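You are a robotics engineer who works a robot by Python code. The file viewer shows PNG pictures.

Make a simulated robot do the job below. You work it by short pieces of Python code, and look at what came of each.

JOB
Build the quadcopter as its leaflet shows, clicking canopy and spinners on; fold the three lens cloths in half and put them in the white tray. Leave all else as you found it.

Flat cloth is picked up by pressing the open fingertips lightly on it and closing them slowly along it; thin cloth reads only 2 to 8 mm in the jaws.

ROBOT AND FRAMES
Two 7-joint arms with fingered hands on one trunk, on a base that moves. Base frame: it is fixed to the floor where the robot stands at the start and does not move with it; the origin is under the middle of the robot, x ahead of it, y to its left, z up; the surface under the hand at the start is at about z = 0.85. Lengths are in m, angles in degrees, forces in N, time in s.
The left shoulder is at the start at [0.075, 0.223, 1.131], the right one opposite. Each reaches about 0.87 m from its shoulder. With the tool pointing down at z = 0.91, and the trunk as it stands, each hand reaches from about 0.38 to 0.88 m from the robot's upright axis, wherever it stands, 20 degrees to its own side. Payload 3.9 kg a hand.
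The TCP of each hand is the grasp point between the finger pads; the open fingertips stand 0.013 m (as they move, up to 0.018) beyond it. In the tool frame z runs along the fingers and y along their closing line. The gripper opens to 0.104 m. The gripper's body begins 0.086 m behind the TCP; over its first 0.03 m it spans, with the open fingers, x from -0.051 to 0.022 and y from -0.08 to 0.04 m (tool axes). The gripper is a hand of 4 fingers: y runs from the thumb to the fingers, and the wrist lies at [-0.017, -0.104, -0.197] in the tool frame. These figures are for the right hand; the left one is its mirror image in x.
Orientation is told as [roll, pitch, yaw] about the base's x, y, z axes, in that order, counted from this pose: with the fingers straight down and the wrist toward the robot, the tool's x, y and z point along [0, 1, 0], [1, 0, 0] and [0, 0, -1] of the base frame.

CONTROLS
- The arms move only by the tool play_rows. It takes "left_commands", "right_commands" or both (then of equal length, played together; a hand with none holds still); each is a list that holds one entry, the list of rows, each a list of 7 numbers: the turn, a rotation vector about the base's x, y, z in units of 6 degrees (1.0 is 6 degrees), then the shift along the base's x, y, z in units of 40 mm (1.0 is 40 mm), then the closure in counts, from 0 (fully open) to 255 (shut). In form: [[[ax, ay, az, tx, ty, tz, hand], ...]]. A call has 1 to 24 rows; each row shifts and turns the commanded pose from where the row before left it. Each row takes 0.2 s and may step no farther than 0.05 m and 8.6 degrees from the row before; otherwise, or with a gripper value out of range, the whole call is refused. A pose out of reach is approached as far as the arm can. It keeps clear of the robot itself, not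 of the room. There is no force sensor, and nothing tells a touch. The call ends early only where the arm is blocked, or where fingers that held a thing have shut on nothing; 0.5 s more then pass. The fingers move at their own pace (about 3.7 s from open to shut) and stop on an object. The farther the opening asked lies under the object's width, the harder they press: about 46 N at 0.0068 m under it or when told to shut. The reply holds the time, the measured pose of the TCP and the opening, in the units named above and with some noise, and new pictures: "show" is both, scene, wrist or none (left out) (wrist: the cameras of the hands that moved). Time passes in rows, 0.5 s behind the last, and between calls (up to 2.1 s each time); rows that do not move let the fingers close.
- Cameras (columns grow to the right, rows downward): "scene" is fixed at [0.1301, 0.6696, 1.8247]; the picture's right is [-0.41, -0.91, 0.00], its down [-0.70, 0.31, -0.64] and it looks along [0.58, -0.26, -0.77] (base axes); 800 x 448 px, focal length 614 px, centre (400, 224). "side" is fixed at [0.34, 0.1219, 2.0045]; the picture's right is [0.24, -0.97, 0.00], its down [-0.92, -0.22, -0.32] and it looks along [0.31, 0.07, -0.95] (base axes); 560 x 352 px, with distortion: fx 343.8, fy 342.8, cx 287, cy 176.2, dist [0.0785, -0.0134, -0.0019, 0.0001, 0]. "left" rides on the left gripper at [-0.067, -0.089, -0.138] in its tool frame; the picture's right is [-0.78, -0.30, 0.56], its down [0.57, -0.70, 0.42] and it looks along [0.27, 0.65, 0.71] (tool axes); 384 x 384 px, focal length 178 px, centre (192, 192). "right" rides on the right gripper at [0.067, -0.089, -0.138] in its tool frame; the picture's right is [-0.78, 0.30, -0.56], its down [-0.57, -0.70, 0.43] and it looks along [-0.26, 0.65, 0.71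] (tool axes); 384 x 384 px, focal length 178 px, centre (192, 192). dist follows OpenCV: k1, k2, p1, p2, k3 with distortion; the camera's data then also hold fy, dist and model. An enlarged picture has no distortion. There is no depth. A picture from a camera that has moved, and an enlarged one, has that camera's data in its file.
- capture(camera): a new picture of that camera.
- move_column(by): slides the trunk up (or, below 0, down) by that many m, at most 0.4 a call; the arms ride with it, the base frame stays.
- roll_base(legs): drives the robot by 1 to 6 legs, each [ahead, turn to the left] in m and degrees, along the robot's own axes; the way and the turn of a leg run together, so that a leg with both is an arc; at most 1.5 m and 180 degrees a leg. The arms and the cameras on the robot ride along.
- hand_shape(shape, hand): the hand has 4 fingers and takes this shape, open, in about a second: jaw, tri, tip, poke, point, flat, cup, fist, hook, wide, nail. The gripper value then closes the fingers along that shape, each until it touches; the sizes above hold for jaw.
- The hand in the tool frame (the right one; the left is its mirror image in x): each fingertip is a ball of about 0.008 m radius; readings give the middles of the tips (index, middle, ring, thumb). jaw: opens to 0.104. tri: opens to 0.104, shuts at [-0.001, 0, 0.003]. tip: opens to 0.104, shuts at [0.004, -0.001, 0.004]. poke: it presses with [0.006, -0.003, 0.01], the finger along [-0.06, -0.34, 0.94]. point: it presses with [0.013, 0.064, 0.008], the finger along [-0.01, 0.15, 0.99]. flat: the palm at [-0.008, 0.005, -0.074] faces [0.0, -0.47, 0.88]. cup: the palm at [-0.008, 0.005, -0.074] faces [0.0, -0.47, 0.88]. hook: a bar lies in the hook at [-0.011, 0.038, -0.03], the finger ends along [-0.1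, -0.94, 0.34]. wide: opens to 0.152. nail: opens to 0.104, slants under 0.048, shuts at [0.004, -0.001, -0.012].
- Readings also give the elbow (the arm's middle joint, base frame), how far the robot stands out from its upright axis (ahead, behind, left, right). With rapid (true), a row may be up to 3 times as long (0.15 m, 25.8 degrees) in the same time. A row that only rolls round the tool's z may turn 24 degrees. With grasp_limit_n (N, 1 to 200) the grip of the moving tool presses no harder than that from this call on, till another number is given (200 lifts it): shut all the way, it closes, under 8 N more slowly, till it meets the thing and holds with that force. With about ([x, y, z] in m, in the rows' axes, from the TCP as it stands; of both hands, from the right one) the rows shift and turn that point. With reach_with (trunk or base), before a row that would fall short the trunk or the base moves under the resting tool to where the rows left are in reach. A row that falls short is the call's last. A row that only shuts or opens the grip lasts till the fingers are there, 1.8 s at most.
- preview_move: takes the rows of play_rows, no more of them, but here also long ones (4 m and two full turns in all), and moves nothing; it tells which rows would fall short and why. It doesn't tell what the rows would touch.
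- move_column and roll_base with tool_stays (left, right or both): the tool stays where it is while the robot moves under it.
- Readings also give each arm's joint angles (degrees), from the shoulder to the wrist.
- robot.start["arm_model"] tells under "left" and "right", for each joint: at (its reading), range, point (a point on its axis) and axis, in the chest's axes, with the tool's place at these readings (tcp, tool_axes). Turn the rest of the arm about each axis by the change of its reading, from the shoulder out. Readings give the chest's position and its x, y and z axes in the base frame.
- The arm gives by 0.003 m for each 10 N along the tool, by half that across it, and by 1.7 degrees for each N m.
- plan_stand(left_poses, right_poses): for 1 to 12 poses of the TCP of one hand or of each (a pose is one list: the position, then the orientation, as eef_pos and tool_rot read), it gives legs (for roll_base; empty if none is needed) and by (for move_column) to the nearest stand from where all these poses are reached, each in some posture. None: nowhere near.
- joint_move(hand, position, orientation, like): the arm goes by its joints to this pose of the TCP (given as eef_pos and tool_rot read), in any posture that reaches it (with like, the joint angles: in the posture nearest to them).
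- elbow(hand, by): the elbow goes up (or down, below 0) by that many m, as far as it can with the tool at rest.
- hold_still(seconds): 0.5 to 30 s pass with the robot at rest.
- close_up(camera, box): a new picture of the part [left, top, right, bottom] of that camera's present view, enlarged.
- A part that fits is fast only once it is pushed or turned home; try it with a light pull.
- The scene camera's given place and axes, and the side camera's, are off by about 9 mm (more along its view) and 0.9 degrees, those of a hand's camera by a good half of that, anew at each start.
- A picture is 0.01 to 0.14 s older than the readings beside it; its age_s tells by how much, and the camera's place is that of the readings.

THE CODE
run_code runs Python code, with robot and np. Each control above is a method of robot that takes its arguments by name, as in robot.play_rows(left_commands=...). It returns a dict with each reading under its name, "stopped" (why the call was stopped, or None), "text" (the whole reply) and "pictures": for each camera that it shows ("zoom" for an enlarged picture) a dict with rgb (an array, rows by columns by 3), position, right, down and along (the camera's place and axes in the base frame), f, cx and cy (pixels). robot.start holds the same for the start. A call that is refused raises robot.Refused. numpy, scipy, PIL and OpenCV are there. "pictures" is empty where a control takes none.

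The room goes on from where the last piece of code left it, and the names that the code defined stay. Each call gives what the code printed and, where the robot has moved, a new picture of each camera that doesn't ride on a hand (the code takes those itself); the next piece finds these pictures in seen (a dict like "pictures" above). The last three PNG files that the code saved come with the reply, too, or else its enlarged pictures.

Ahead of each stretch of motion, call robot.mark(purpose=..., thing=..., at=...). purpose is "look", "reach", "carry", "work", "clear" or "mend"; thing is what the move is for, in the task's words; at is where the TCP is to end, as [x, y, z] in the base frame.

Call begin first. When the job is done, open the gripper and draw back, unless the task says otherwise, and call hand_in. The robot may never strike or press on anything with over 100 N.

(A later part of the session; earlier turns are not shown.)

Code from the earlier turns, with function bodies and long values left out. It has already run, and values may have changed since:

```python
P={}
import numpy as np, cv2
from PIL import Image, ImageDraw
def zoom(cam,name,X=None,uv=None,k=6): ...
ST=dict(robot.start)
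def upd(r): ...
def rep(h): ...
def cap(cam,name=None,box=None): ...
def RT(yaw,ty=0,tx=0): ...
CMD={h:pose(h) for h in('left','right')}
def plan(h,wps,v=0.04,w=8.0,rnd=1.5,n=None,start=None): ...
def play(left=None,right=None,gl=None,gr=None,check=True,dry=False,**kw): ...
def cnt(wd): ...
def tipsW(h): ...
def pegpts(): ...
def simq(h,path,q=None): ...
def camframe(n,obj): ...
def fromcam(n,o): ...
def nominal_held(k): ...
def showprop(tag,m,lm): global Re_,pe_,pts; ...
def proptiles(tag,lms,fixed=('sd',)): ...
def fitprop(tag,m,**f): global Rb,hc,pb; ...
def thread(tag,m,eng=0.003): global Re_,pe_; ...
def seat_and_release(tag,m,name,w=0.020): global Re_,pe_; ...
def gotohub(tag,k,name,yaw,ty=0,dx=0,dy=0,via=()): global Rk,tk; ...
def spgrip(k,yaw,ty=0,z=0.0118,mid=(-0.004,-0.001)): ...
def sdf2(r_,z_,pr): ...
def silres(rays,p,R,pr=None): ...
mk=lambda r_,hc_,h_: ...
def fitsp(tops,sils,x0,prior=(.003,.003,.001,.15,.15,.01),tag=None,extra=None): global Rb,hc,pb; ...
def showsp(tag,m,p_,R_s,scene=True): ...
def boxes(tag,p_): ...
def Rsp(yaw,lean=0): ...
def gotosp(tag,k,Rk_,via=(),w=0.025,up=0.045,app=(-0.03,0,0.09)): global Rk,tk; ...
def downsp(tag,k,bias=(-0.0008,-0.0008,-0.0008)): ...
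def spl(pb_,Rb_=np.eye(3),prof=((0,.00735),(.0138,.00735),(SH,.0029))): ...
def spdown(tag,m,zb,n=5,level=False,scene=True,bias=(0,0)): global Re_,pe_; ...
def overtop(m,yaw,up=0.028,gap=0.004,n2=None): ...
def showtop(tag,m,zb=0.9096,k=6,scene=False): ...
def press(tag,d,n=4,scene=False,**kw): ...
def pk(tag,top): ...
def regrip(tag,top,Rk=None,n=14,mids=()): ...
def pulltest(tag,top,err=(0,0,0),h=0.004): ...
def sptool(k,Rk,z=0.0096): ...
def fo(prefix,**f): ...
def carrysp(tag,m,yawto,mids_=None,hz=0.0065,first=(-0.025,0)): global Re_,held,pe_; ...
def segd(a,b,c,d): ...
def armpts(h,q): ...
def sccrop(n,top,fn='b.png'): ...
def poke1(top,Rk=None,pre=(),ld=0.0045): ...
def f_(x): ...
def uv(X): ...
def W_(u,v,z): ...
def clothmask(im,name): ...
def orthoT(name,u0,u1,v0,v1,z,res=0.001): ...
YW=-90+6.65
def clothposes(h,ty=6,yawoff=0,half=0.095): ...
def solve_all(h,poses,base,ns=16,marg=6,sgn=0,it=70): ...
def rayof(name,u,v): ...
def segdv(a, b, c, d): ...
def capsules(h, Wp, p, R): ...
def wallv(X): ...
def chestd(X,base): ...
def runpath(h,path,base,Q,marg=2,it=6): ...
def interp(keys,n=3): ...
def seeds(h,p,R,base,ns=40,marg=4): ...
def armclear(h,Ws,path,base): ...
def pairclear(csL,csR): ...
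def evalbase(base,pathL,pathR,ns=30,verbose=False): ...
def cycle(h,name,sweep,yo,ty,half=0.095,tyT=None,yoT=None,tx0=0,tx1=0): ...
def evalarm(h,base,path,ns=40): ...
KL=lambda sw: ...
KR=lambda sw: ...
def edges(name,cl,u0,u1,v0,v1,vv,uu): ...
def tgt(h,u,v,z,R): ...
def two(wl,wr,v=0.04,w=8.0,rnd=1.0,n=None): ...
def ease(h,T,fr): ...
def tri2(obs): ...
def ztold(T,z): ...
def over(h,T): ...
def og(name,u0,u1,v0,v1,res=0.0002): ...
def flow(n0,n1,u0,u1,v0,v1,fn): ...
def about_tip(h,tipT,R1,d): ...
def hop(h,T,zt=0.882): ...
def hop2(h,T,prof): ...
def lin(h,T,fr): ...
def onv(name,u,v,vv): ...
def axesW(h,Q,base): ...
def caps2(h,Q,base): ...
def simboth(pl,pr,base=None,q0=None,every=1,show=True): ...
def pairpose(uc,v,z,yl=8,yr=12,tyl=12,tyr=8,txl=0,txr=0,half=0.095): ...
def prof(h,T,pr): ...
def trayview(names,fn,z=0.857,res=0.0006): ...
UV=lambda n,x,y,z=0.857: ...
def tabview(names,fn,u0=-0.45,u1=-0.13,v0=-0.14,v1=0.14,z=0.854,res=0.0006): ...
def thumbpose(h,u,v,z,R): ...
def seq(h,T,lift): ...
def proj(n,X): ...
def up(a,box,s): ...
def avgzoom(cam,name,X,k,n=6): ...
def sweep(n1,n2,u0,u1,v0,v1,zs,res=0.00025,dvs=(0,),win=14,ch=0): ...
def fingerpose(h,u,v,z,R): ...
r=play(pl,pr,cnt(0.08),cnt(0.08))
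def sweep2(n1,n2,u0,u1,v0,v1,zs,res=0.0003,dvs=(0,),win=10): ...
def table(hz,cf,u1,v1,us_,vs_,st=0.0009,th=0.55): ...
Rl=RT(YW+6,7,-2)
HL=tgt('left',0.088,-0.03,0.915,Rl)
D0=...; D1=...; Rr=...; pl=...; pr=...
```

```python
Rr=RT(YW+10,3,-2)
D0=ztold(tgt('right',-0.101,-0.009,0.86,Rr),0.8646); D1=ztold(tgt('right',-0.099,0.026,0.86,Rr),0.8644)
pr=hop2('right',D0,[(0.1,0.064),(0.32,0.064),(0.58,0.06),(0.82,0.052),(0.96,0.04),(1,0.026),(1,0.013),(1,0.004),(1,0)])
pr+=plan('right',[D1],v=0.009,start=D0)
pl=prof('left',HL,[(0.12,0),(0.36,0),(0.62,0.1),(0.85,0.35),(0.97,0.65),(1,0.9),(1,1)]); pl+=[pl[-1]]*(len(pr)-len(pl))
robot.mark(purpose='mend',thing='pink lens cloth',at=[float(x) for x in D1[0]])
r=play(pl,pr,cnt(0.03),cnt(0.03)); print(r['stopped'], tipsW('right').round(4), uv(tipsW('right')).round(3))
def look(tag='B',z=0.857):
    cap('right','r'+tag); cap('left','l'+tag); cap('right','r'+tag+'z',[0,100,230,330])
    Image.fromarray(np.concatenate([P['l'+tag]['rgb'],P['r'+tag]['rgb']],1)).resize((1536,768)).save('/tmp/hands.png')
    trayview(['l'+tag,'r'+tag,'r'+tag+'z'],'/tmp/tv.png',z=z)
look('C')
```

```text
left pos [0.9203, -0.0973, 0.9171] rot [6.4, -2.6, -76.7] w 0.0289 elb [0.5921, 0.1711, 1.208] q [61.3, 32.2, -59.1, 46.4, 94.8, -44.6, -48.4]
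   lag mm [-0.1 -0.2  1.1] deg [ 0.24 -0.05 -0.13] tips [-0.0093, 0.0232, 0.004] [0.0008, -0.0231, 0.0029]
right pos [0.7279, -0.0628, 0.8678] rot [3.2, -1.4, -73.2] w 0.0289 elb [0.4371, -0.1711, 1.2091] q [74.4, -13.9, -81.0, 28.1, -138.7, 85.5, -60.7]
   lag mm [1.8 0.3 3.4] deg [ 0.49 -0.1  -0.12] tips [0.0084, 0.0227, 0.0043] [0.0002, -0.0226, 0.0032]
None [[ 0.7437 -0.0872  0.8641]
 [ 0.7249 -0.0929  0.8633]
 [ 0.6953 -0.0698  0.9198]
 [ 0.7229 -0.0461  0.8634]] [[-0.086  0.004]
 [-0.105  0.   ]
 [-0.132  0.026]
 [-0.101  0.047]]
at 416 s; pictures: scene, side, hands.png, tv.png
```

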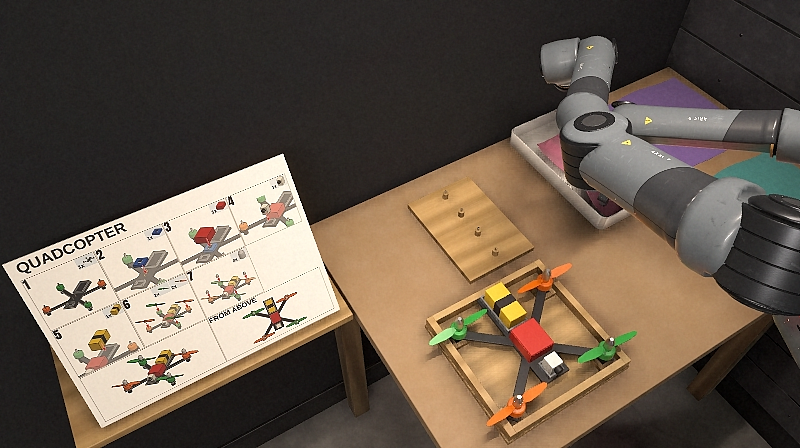

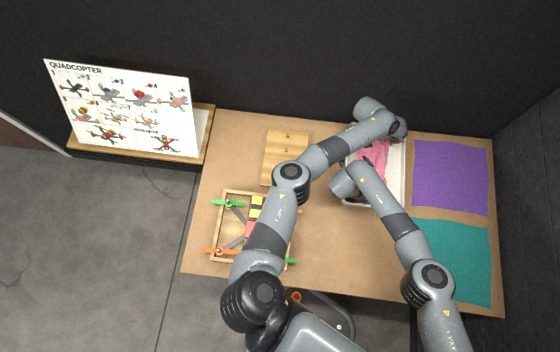

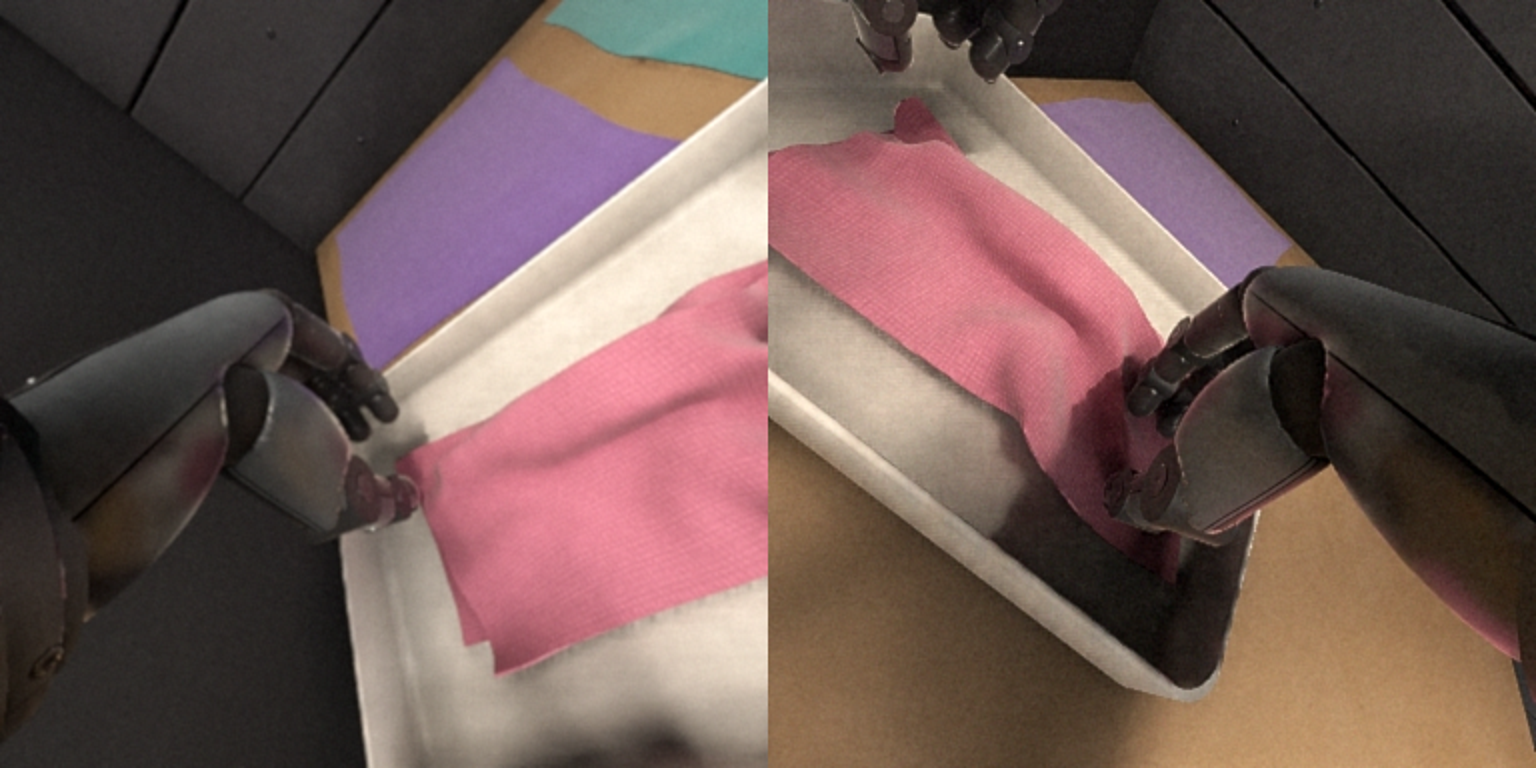

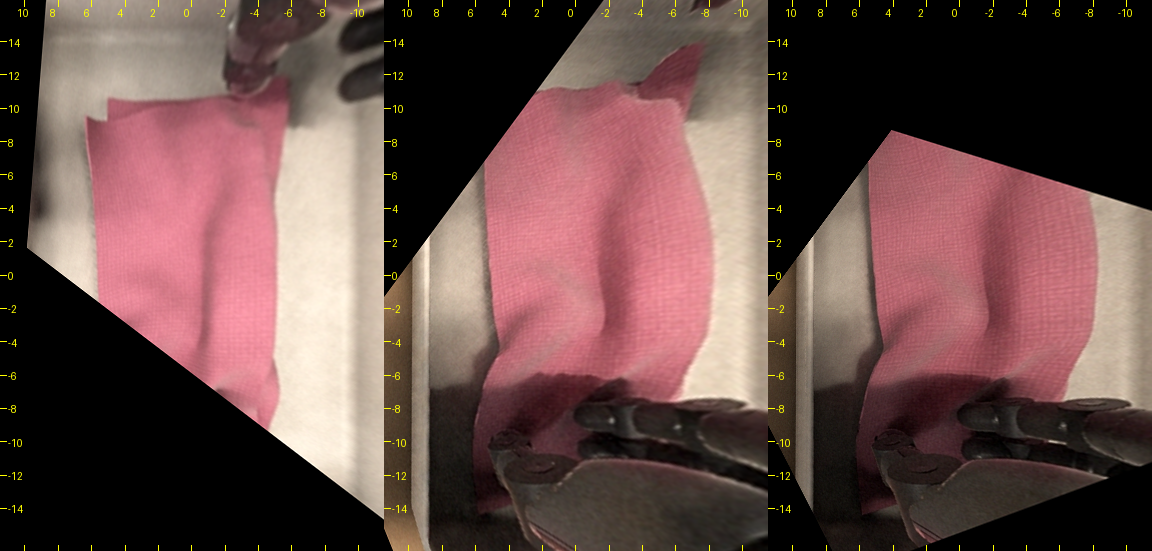

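```python
Rr=RT(YW+8,3,2)
HR=tgt('right',-0.102,-0.035,0.897,Rr)
pr=prof('right',HR,[(0,0.4),(0.15,0.95),(0.5,1.1),(0.85,1.05),(1,1)])
simboth([CMD['left']]*len(pr),pr,show=False)
r=play(None,pr,None,cnt(0.03)); print(r['stopped'], tipsW('right').round(4), uv(tipsW('right')).round(3))
look('C',z=0.862)
```

```text
min pair 0.020 wallL 0.040 wallR 0.212 ok True True
right pos [0.7312, -0.1221, 0.8956] rot [3.3, 2.3, -74.8] w 0.0321 elb [0.4481, -0.2589, 1.218] q [73.3, 3.8, -78.3, 48.9, -136.2, 89.4, -59.8]
   lag mm [ 0.5  0.4 -1.9] deg [ 0.07 -0.18  0.22] tips [0.0084, 0.0227, 0.0043] [-0.0002, -0.0251, 0.0035]
None [[ 0.7461 -0.1466  0.8904]
 [ 0.7272 -0.1504  0.8895]
 [ 0.699  -0.1315  0.9478]
 [ 0.7255 -0.1026  0.8924]] [[-0.09  -0.056]
 [-0.109 -0.057]
 [-0.135 -0.035]
 [-0.105 -0.01 ]]
at 418 s; pictures: scene, side, hands.png, tv.png
```

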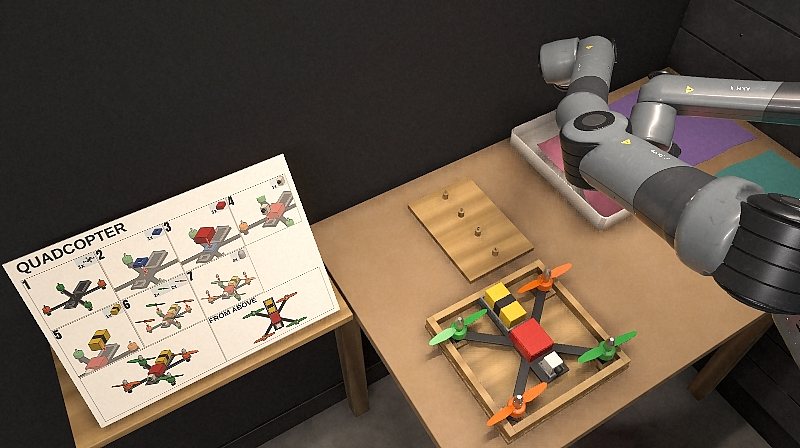

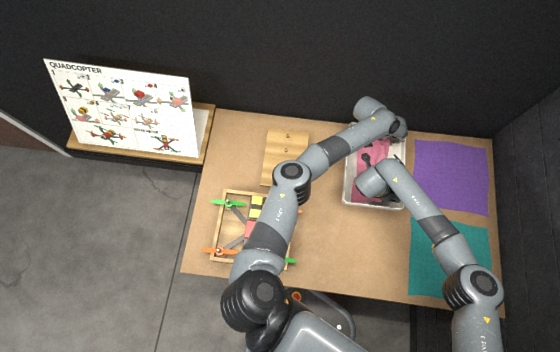

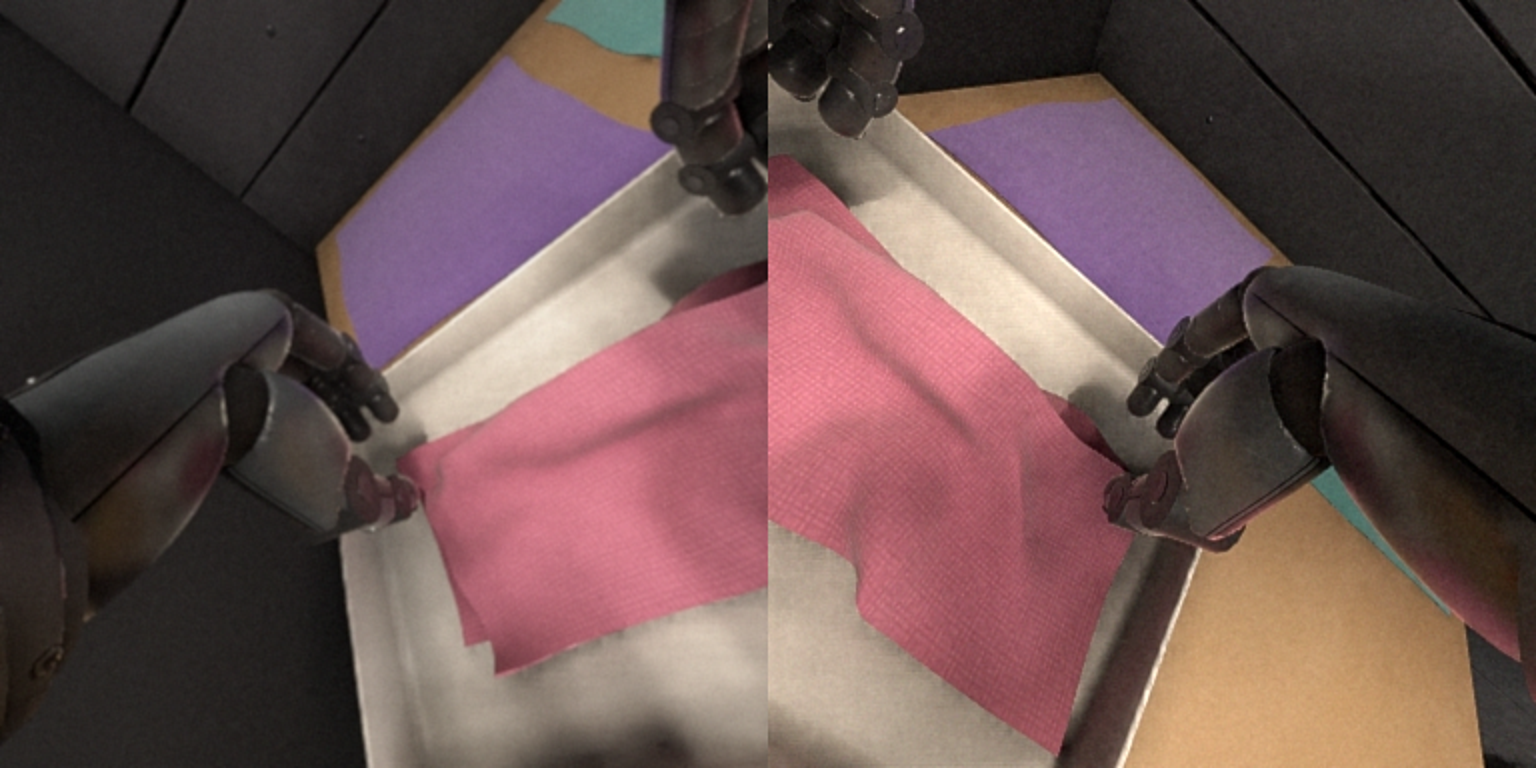

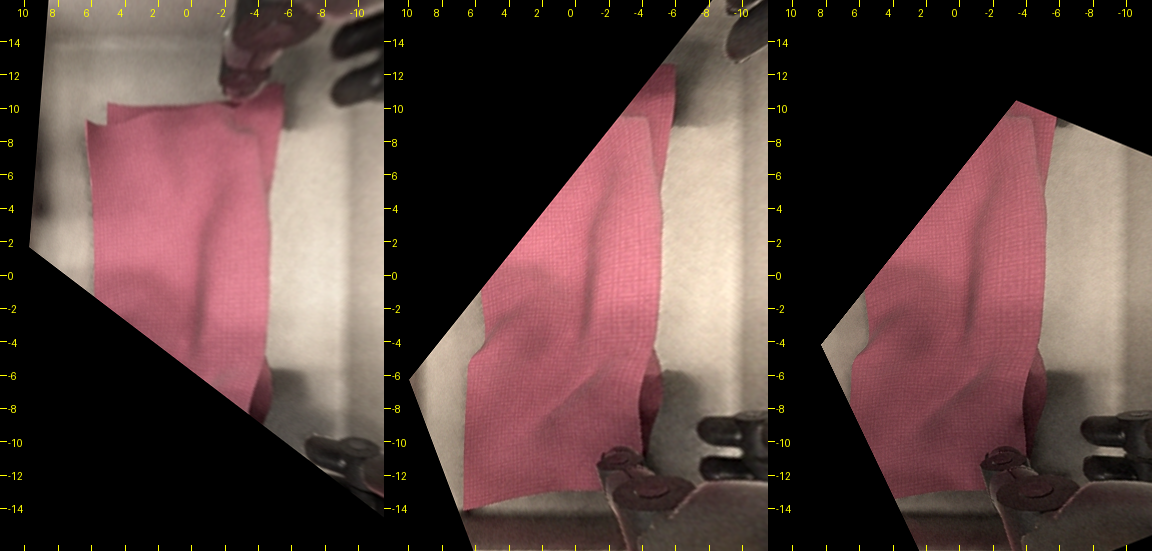

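```python
GL=ztold(tgt('left',0.088,-0.041,0.86,RT(YW+4,4,1)),0.8660); GRt=ztold(tgt('right',-0.107,-0.035,0.86,RT(YW+8,1.5,1)),0.8662)
pl=prof('left',GL,[(0.4,0.2),(0.85,0.5),(1,0.78),(1,0.94),(1,1)]); pr=prof('right',GRt,[(0.4,0.1),(0.85,0.35),(1,0.65),(1,0.9),(1,1)])
simboth(pl,pr,show=False)
robot.mark(purpose='mend',thing='pink lens cloth',at=[float(x) for x in GRt[0]])
r=play(pl,pr,cnt(0.03),cnt(0.03)); print(r['stopped'],uv(tipsW('right')).round(3),tipsW('right')[:,2].round(4),uv(tipsW('left')).round(3),tipsW('left')[:,2].round(4))
look('C',z=0.862)
```

```text
min pair 0.006 wallL 0.037 wallR 0.213 ok False True
Traceback (most recent call last):
  File "code281", line 5, in <module>
    r=play(pl,pr,cnt(0.03),cnt(0.03)); print(r['stopped'],uv(tipsW('right')).round(3),tipsW('right')[:,2].round(4),uv(tipsW('left')).round(3),tipsW('left')[:,2].round(4))
  File "code27", line 42, in play
    if not t.startswith('every'): raise RuntimeError(t)
                                  ^^^^^^^^^^^^^^^^^^^^^
RuntimeError: left hand would fall short: row 2, 3, 4 (row 2: the arm is stretched; short by 0.009 m and 1.0 degrees; the last pose is in reach with the trunk moved by -0.1 m; with reach_with the robot looks for a place from which the rows are in reach)
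left fingertips at the last pose, as now bent (base frame): [[0.92, -0.132, 0.862], [0.939, -0.128, 0.863], [0.948, -0.096, 0.922], [0.919, -0.085, 0.863]]
right fingertips at the last pose, as now bent (base frame): [[0.742, -0.142, 0.86], [0.722, -0.146, 0.86], [0.695, -0.125, 0.918], [0.721, -0.098, 0.862]]
at 418 s; pictures: scene, side
```

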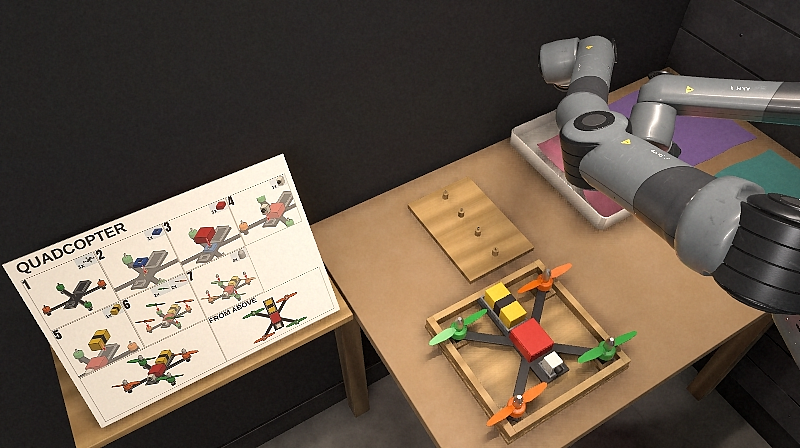

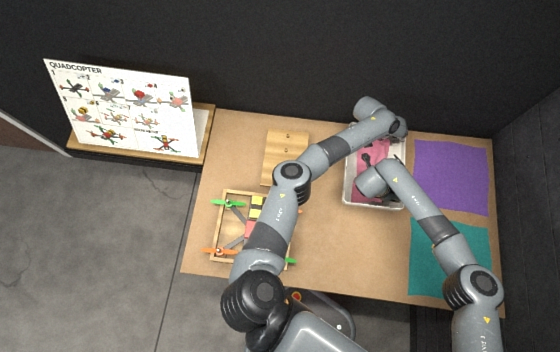

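```python
for (yl,tyl,txl,yr,tyr) in ((6,8,-1,11,5),(8,10,-1,12,6),(8,11,0,12,7)):
    GL=ztold(tgt('left',0.088,-0.040,0.86,RT(YW+yl,tyl,txl)),0.8660); GRt=ztold(tgt('right',-0.105,-0.035,0.86,RT(YW+yr,tyr,1)),0.8662)
    pl=prof('left',GL,[(0.4,0.2),(0.85,0.5),(1,0.78),(1,0.94),(1,1)]); pr=prof('right',GRt,[(0.4,0.1),(0.85,0.35),(1,0.65),(1,0.9),(1,1)])
    simboth(pl,pr,every=9); simboth(pl,pr,q0={'left':ST['left_joint angles'],'right':[87,3,-102,50,-105,75,-55]},show=False); print(play(pl,pr,cnt(0.03),cnt(0.03),dry=True)[1][:150])
```

```text
0 L [ 0.09  -0.031  0.906] [ 61  30 -59  44  95 -44 -50] True w 0.040 | R [  73    5  -79   51 -137   89  -59] True w 0.209 | pair 0.024
4 L [ 0.091 -0.036  0.866] [ 63  17 -48  21  92 -44 -64] False w 0.041 | R [  71    3  -81   49 -139   85  -58] True w 0.213 | pair 0.030
min pair 0.024 wallL 0.039 wallR 0.206 ok False True
min pair 0.024 wallL 0.039 wallR 0.217 ok False True
left hand would fall short: row 4 (row 4: the arm is stretched; short by 0.007 m and 0.0 degrees; the last pose is in reach with the trunk moved by -0
0 L [ 0.09  -0.031  0.906] [ 61  31 -60  47  93 -42 -46] True w 0.041 | R [  73    5  -79   52 -137   89  -59] True w 0.206 | pair 0.023
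4 L [ 0.091 -0.036  0.866] [ 61  24 -60  35  93 -38 -52] True w 0.041 | R [  71    5  -81   51 -140   84  -58] True w 0.208 | pair 0.030
min pair 0.023 wallL 0.041 wallR 0.201 ok True True
min pair 0.023 wallL 0.041 wallR 0.219 ok True True
every row is in reach
left fingertips at the last pose, as now bent (base frame): [[0.922, -0.131, 0.862], [0.941, -0.126, 0.865], [0.941, -0.093, 0.9
0 L [ 0.09  -0.031  0.906] [ 61  32 -61  47  92 -42 -45] True w 0.041 | R [  73    5  -79   52 -137   89  -58] True w 0.205 | pair 0.023
4 L [ 0.091 -0.036  0.866] [ 61  24 -62  37  91 -37 -49] True w 0.043 | R [  71    5  -82   53 -140   84  -57] True w 0.204 | pair 0.031
min pair 0.023 wallL 0.041 wallR 0.198 ok True True
min pair 0.023 wallL 0.041 wallR 0.220 ok True True
every row is in reach
left fingertips at the last pose, as now bent (base frame): [[0.922, -0.131, 0.861], [0.941, -0.126, 0.865], [0.94, -0.094, 0.92
at 418 s; pictures: scene, side
```

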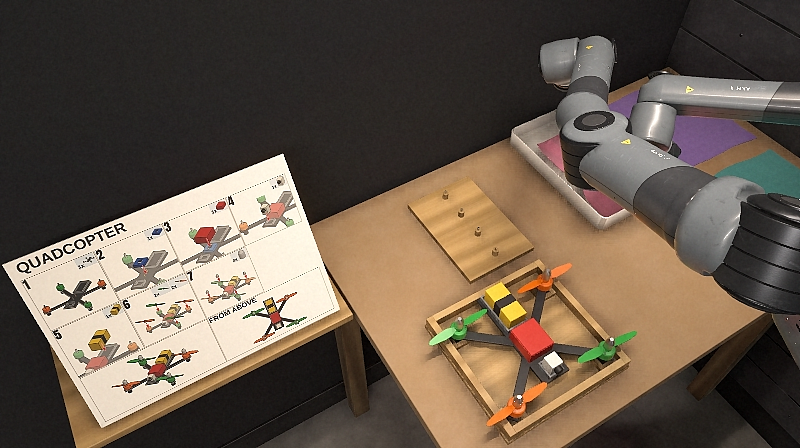

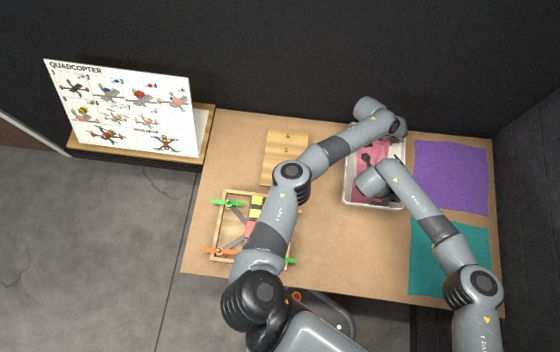

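```python
r=upd(robot.elbow(hand='right',by=0.055)); print(r['stopped']); rep('right')
GL=ztold(tgt('left',0.088,-0.040,0.86,RT(YW+8,10,-1)),0.8668); GRt=ztold(tgt('right',-0.105,-0.035,0.86,RT(YW+12,5,1)),0.8668)
pl=prof('left',GL,[(0.4,0.2),(0.85,0.5),(1,0.78),(1,0.94),(1,1)]); pr=prof('right',GRt,[(0.4,0.1),(0.85,0.35),(1,0.65),(1,0.9),(1,1)])
simboth(pl,pr,show=False)
r=play(pl,pr,cnt(0.03),cnt(0.03)); print(r['stopped'],uv(tipsW('right')).round(3),tipsW('right')[:,2].round(4),uv(tipsW('left')).round(3),tipsW('left')[:,2].round(4))
look('C',z=0.862)
```

```text
None
right pos [0.7323, -0.1208, 0.8957] rot [3.1, 2.1, -74.9] w 0.0321 elb [0.4631, -0.2328, 1.2702] q [87.6, 0.9, -105.3, 44.9, -105.6, 78.1, -54.6]
min pair 0.022 wallL 0.041 wallR 0.218 ok True True
left pos [0.9254, -0.1071, 0.8689] rot [9.7, -1.9, -74.5] w 0.0292 elb [0.5799, 0.1259, 1.193] q [61.4, 22.5, -58.8, 32.5, 93.0, -38.8, -53.7]
   lag mm [ 1.5 -0.8  2.1] deg [ 0.15 -0.04 -0.22] tips [-0.0093, 0.0232, 0.004] [0.0008, -0.0234, 0.0028]
right pos [0.7282, -0.122, 0.8663] rot [5.0, 1.1, -71.1] w 0.0321 elb [0.46, -0.2331, 1.2571] q [85.2, 0.2, -107.9, 45.8, -109.2, 73.6, -52.8]
   lag mm [ 0.8  1.4 -0.5] deg [-0.1  -0.02 -0.05] tips [0.0084, 0.0227, 0.0043] [0.0007, -0.0239, 0.0036]
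None [[-0.091 -0.054]
 [-0.11  -0.057]
 [-0.139 -0.036]
 [-0.108 -0.01 ]] [0.8626 0.8611 0.9181 0.8633] [[ 0.084 -0.066]
 [ 0.103 -0.063]
 [ 0.108 -0.031]
 [ 0.087 -0.018]] [0.8633 0.8674 0.927  0.8656]
at 420 s; pictures: scene, side, hands.png, tv.png
```

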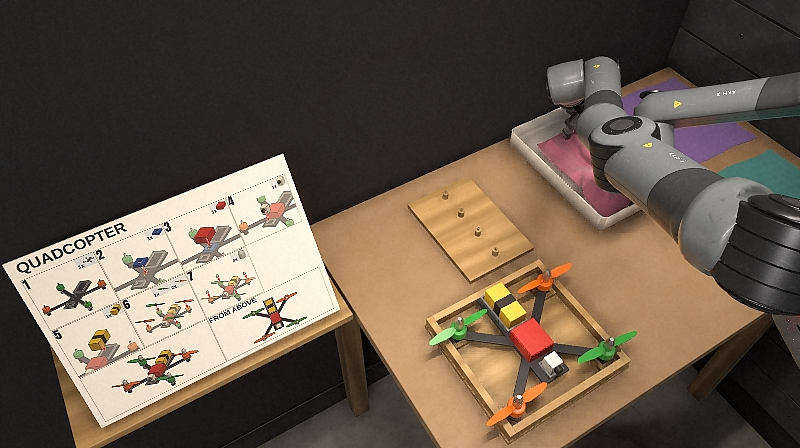

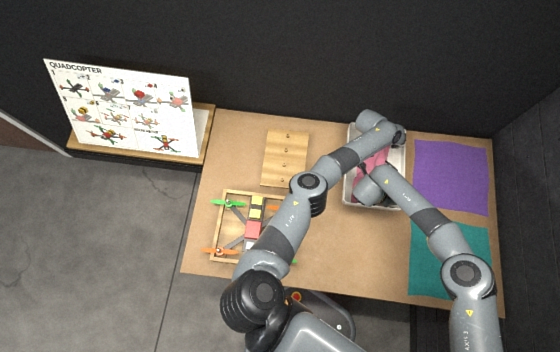

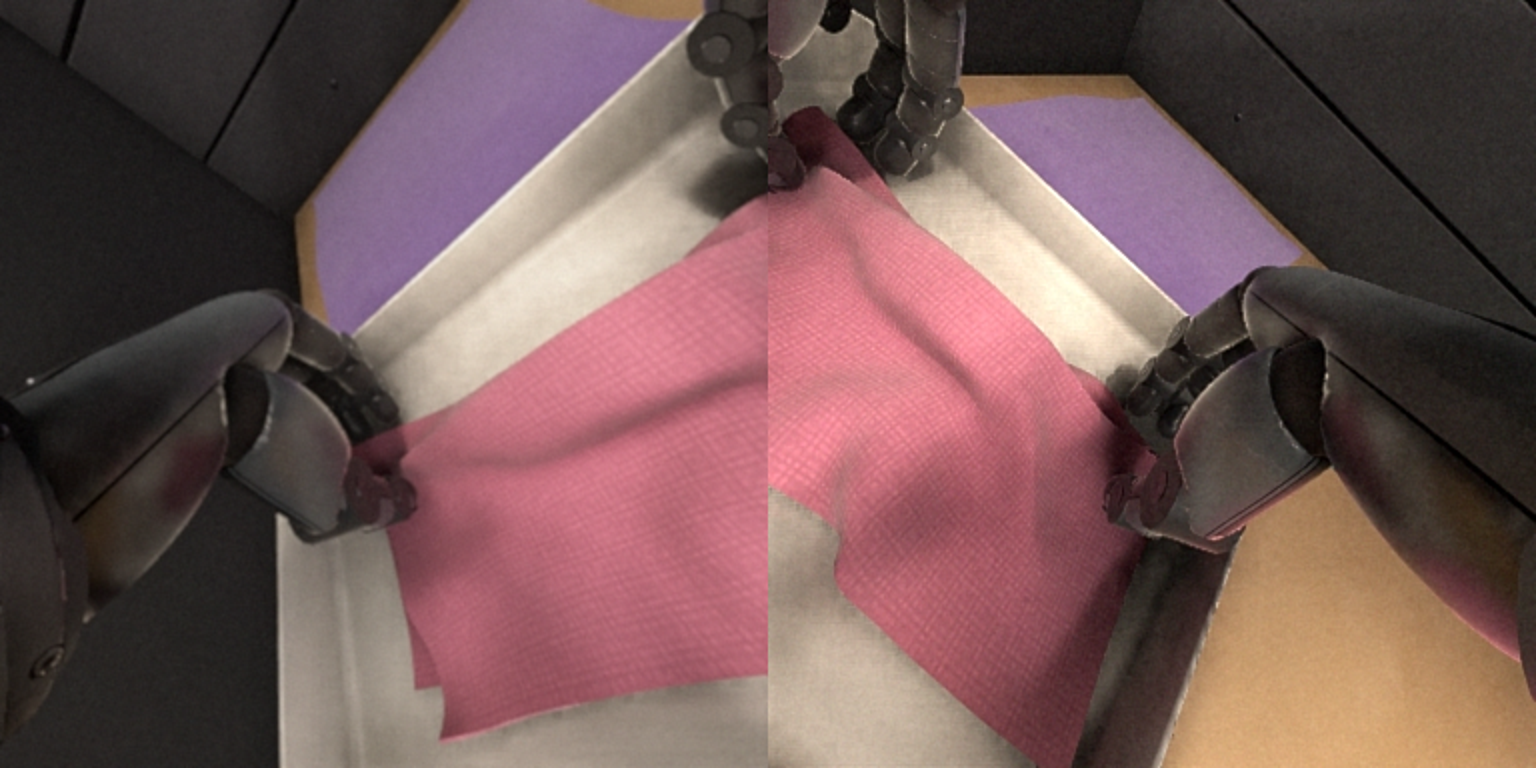

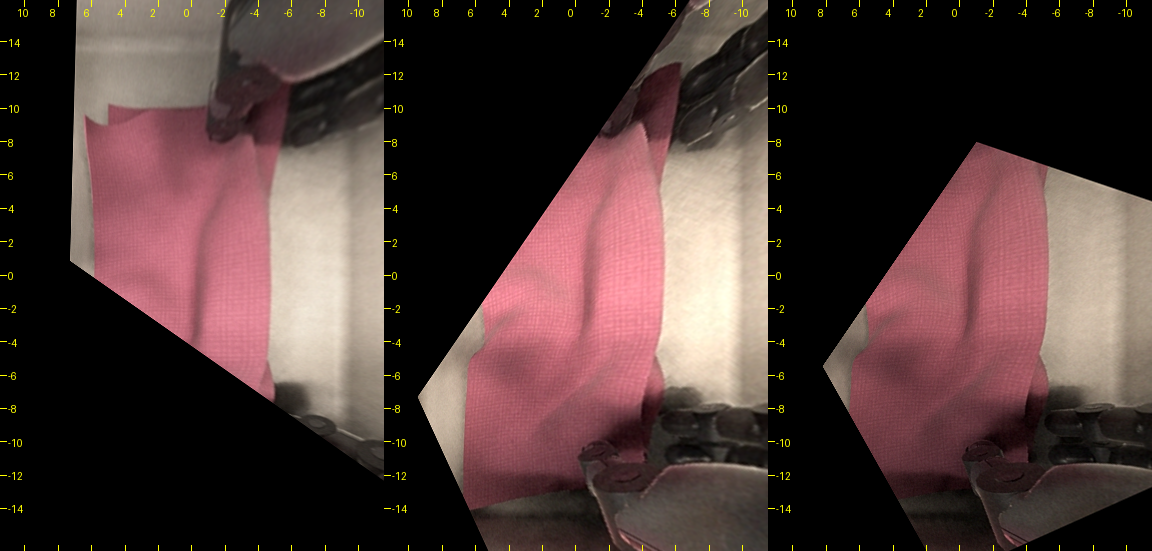

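```python
avgzoom('scene','sN',W_(-0.02,0.03,0.86),5,n=3)
Image.fromarray(P['sN']['rgb']).resize((1600,896),Image.BICUBIC).save('/tmp/a.png')
```

```text
at 420 s; pictures: a.png
```

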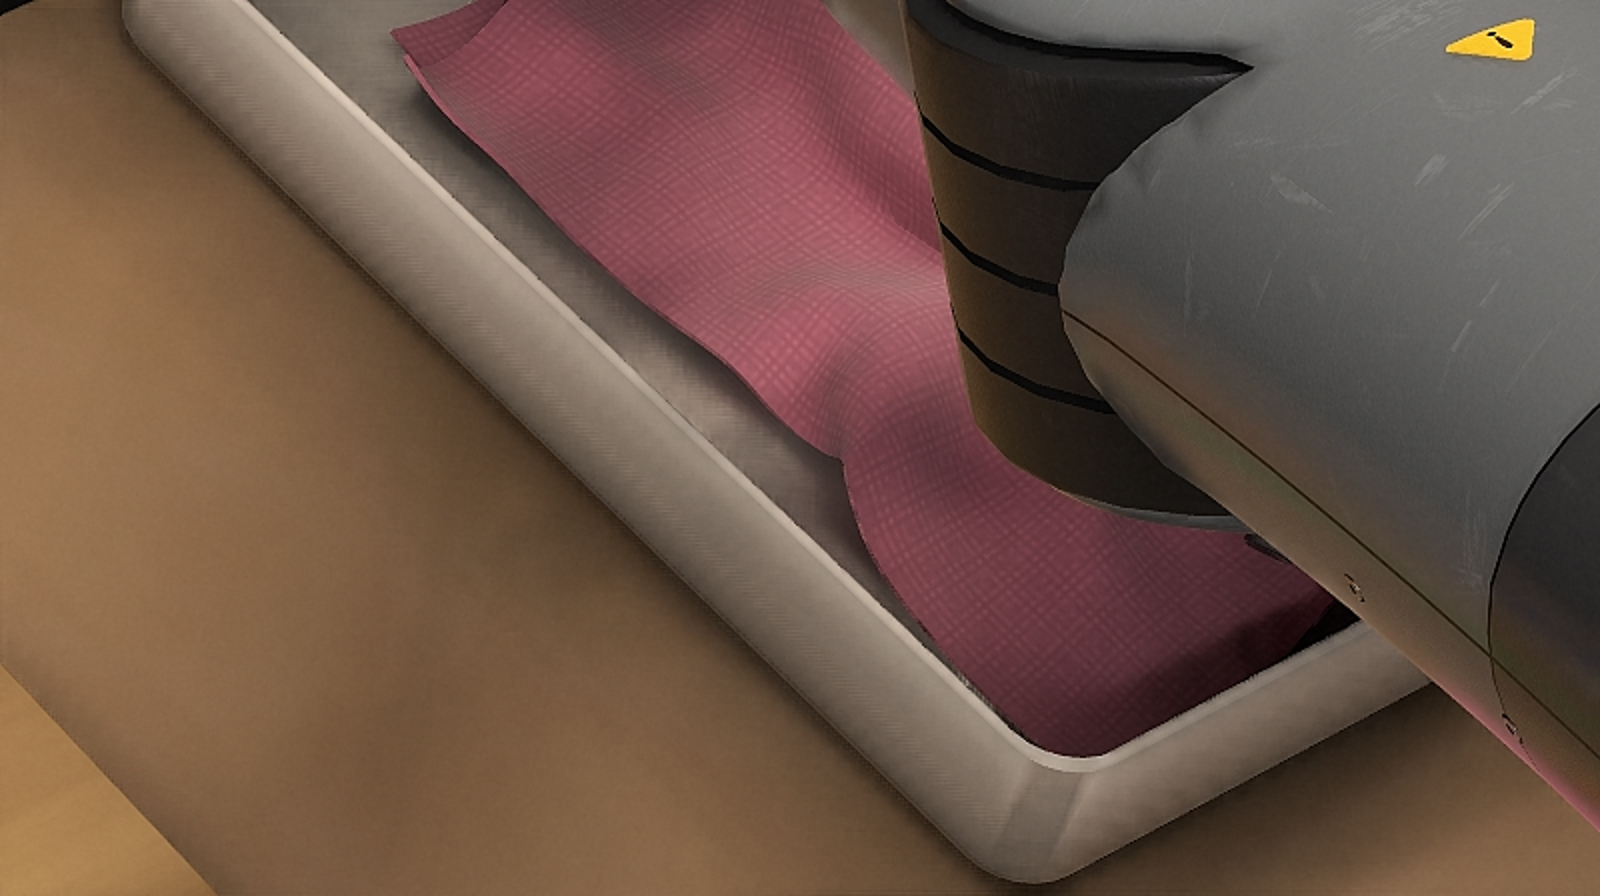

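```python
pl=[CMD['left']]*2; pr=[CMD['right']]*2
r=play(pl,pr,255,255,grasp_limit_n=18); print(r['stopped'])
look('D',z=0.862)
```

```text
left pos [0.9246, -0.1075, 0.8695] rot [9.7, -1.9, -74.5] w 0.0 elb [0.5799, 0.1259, 1.193] q [61.4, 22.5, -58.9, 32.6, 92.9, -38.9, -53.6]
   lag mm [ 0.7 -1.2  2.7] deg [ 0.15 -0.04 -0.22] tips [-0.0066, 0.0047, 0.0043] [0.0019, -0.0103, 0.0039]
right pos [0.7281, -0.1212, 0.868] rot [5.1, 1.3, -71.1] w 0.0 elb [0.4602, -0.233, 1.2581] q [85.4, 0.4, -107.7, 46.0, -109.1, 73.6, -52.8]
   lag mm [0.7 2.2 1.2] deg [ 0.12 -0.05 -0.05] tips [0.0067, 0.0042, 0.0042] [-0.0009, -0.013, 0.0039]
None
at 423 s; pictures: scene, side, hands.png, tv.png
```

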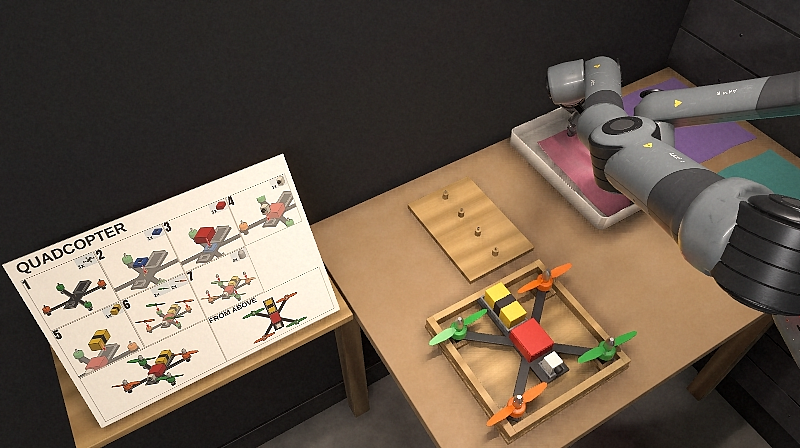

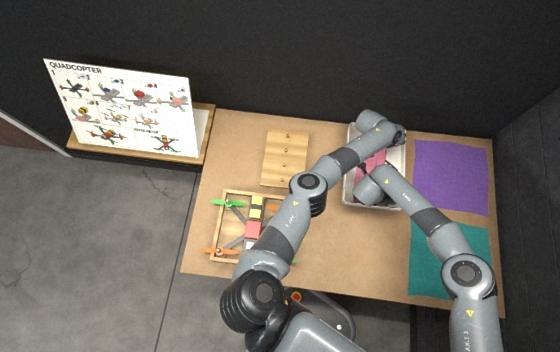

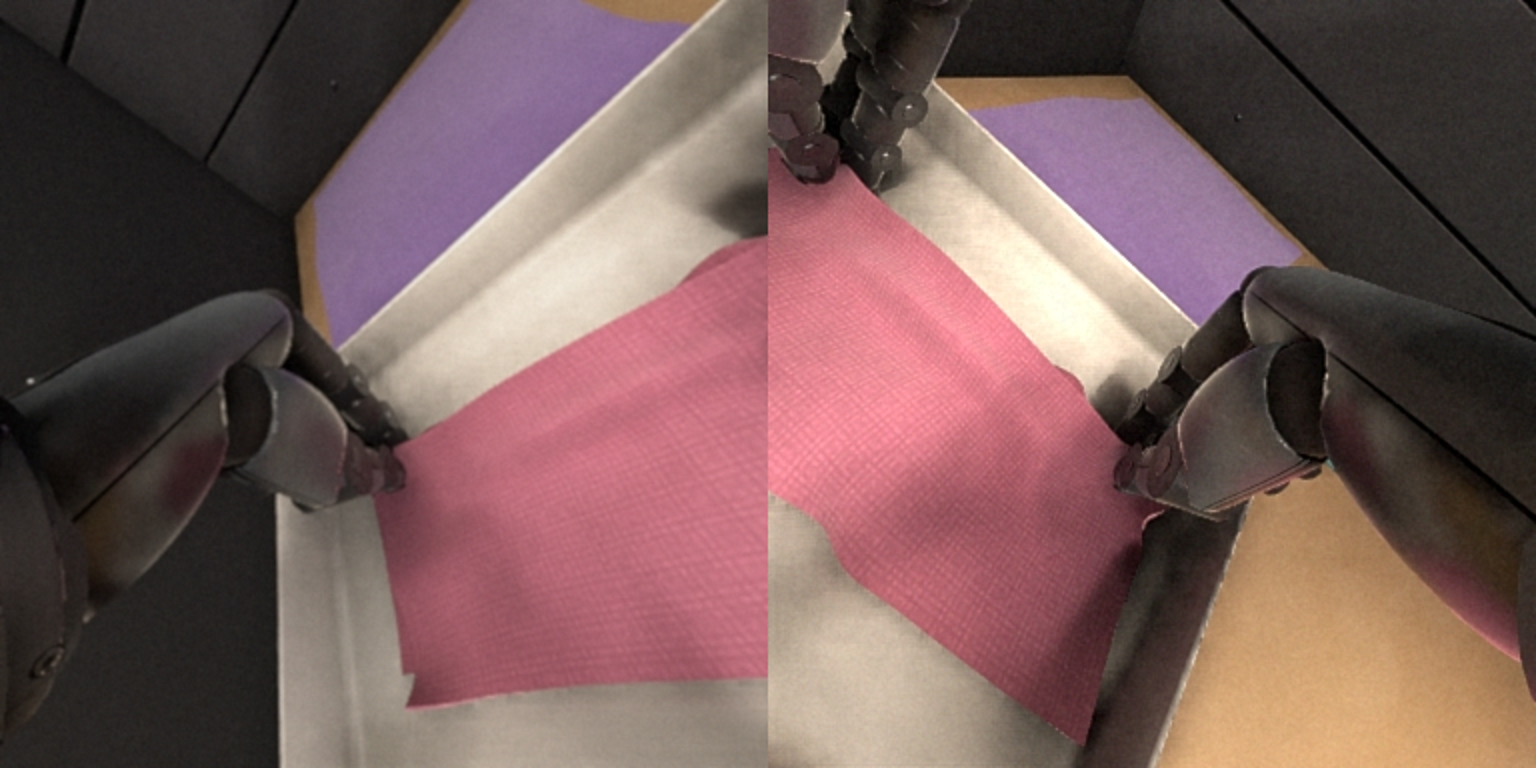

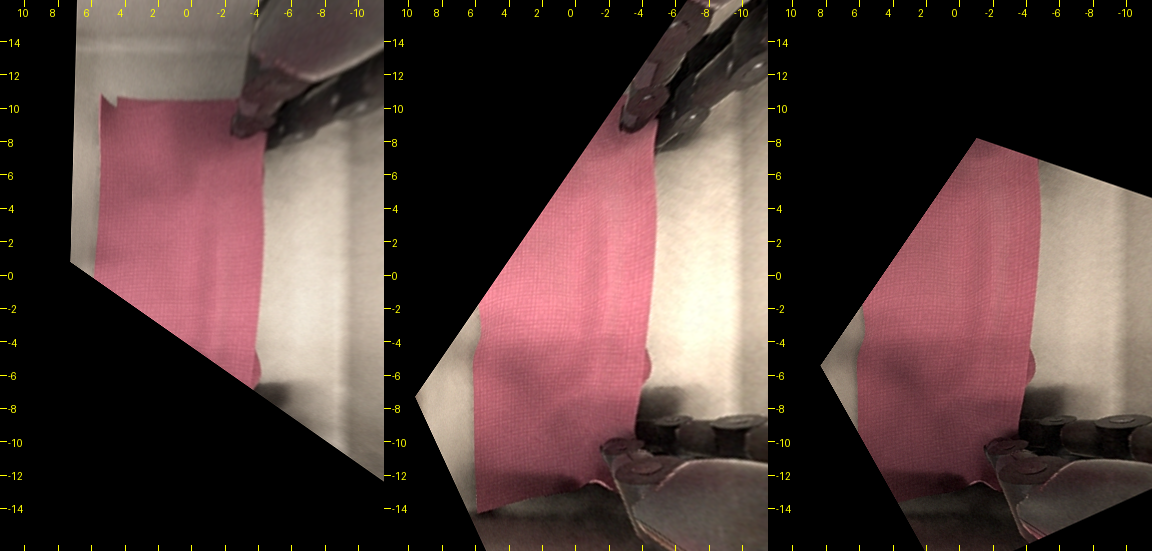

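```python
TL=tgt('left',0.094,-0.062,1.0,RT(YW+8,11,0)); TR=tgt('right',-0.100,-0.062,1.0,RT(YW+12,7,4))
pr_=[(0,0.05),(0.03,0.17),(0.12,0.35),(0.3,0.56),(0.55,0.76),(0.8,0.91),(0.95,0.98),(1,1)]
pl=prof('left',TL,pr_); pr=prof('right',TR,pr_)
simboth(pl,pr,every=3)
robot.mark(purpose='mend',thing='pink lens cloth',at=[float(x) for x in TR[0]])
r=play(pl,pr,255,255); print(r['stopped'])
cap('right','rE'); cap('left','lE'); cap('right','rEz',[0,100,230,330]); cap('left','lEz',[154,100,384,330])
Image.fromarray(np.concatenate([P['lEz']['rgb'],P['rEz']['rgb']],1)).resize((1536,768)).save('/tmp/hands.png')
zoom('scene','sE',X=W_(0,-0.06,0.93),k=3); zoom('side','dE',X=W_(0,-0.06,0.93),k=4)
Image.fromarray(P['sE']['rgb']).save('/tmp/a.png'); Image.fromarray(P['dE']['rgb']).save('/tmp/b.png')
```

```text
0 L [ 0.091 -0.036  0.873] [ 61  24 -60  36  92 -39 -51] True w 0.041 | R [  86    1 -108   47 -109   74  -53] True w 0.227 | pair 0.028
3 L [ 0.093 -0.043  0.942] [ 63  34 -63  53  87 -41 -36] True w 0.040 | R [  94   10 -104   59 -106   77  -52] True w 0.204 | pair 0.029
6 L [ 0.097 -0.057  0.998] [ 67  36 -63  56  85 -46 -31] True w 0.036 | R [  98   18 -102   66 -103   78  -54] True w 0.173 | pair 0.031
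7 L [ 0.098 -0.058  1.   ] [ 68  36 -63  56  85 -46 -31] True w 0.036 | R [  98   19 -102   67 -103   78  -54] True w 0.171 | pair 0.031
min pair 0.028 wallL 0.036 wallR 0.171 ok True True
left pos [0.9332, -0.1274, 1.0008] rot [10.5, -1.1, -74.4] w 0.0 elb [0.6029, 0.1782, 1.2442] q [67.7, 36.5, -63.0, 57.0, 85.4, -46.0, -30.6]
   lag mm [ 0.3 -0.4  0.4] deg [-0.1   0.15 -0.23] tips [-0.007, 0.0029, 0.0042] [0.0012, -0.011, 0.0044]
right pos [0.7363, -0.1486, 0.998] rot [7.0, 4.3, -71.1] w 0.0 elb [0.458, -0.3, 1.3509] q [98.2, 18.6, -101.7, 66.9, -103.0, 78.2, -53.9]
   lag mm [ 0.8  1.  -1.8] deg [ 0.07  0.04 -0.04] tips [0.0067, 0.0042, 0.0042] [-0.0009, -0.013, 0.0039]
None
at 427 s; pictures: scene, side, hands.png, a.png, b.png
```

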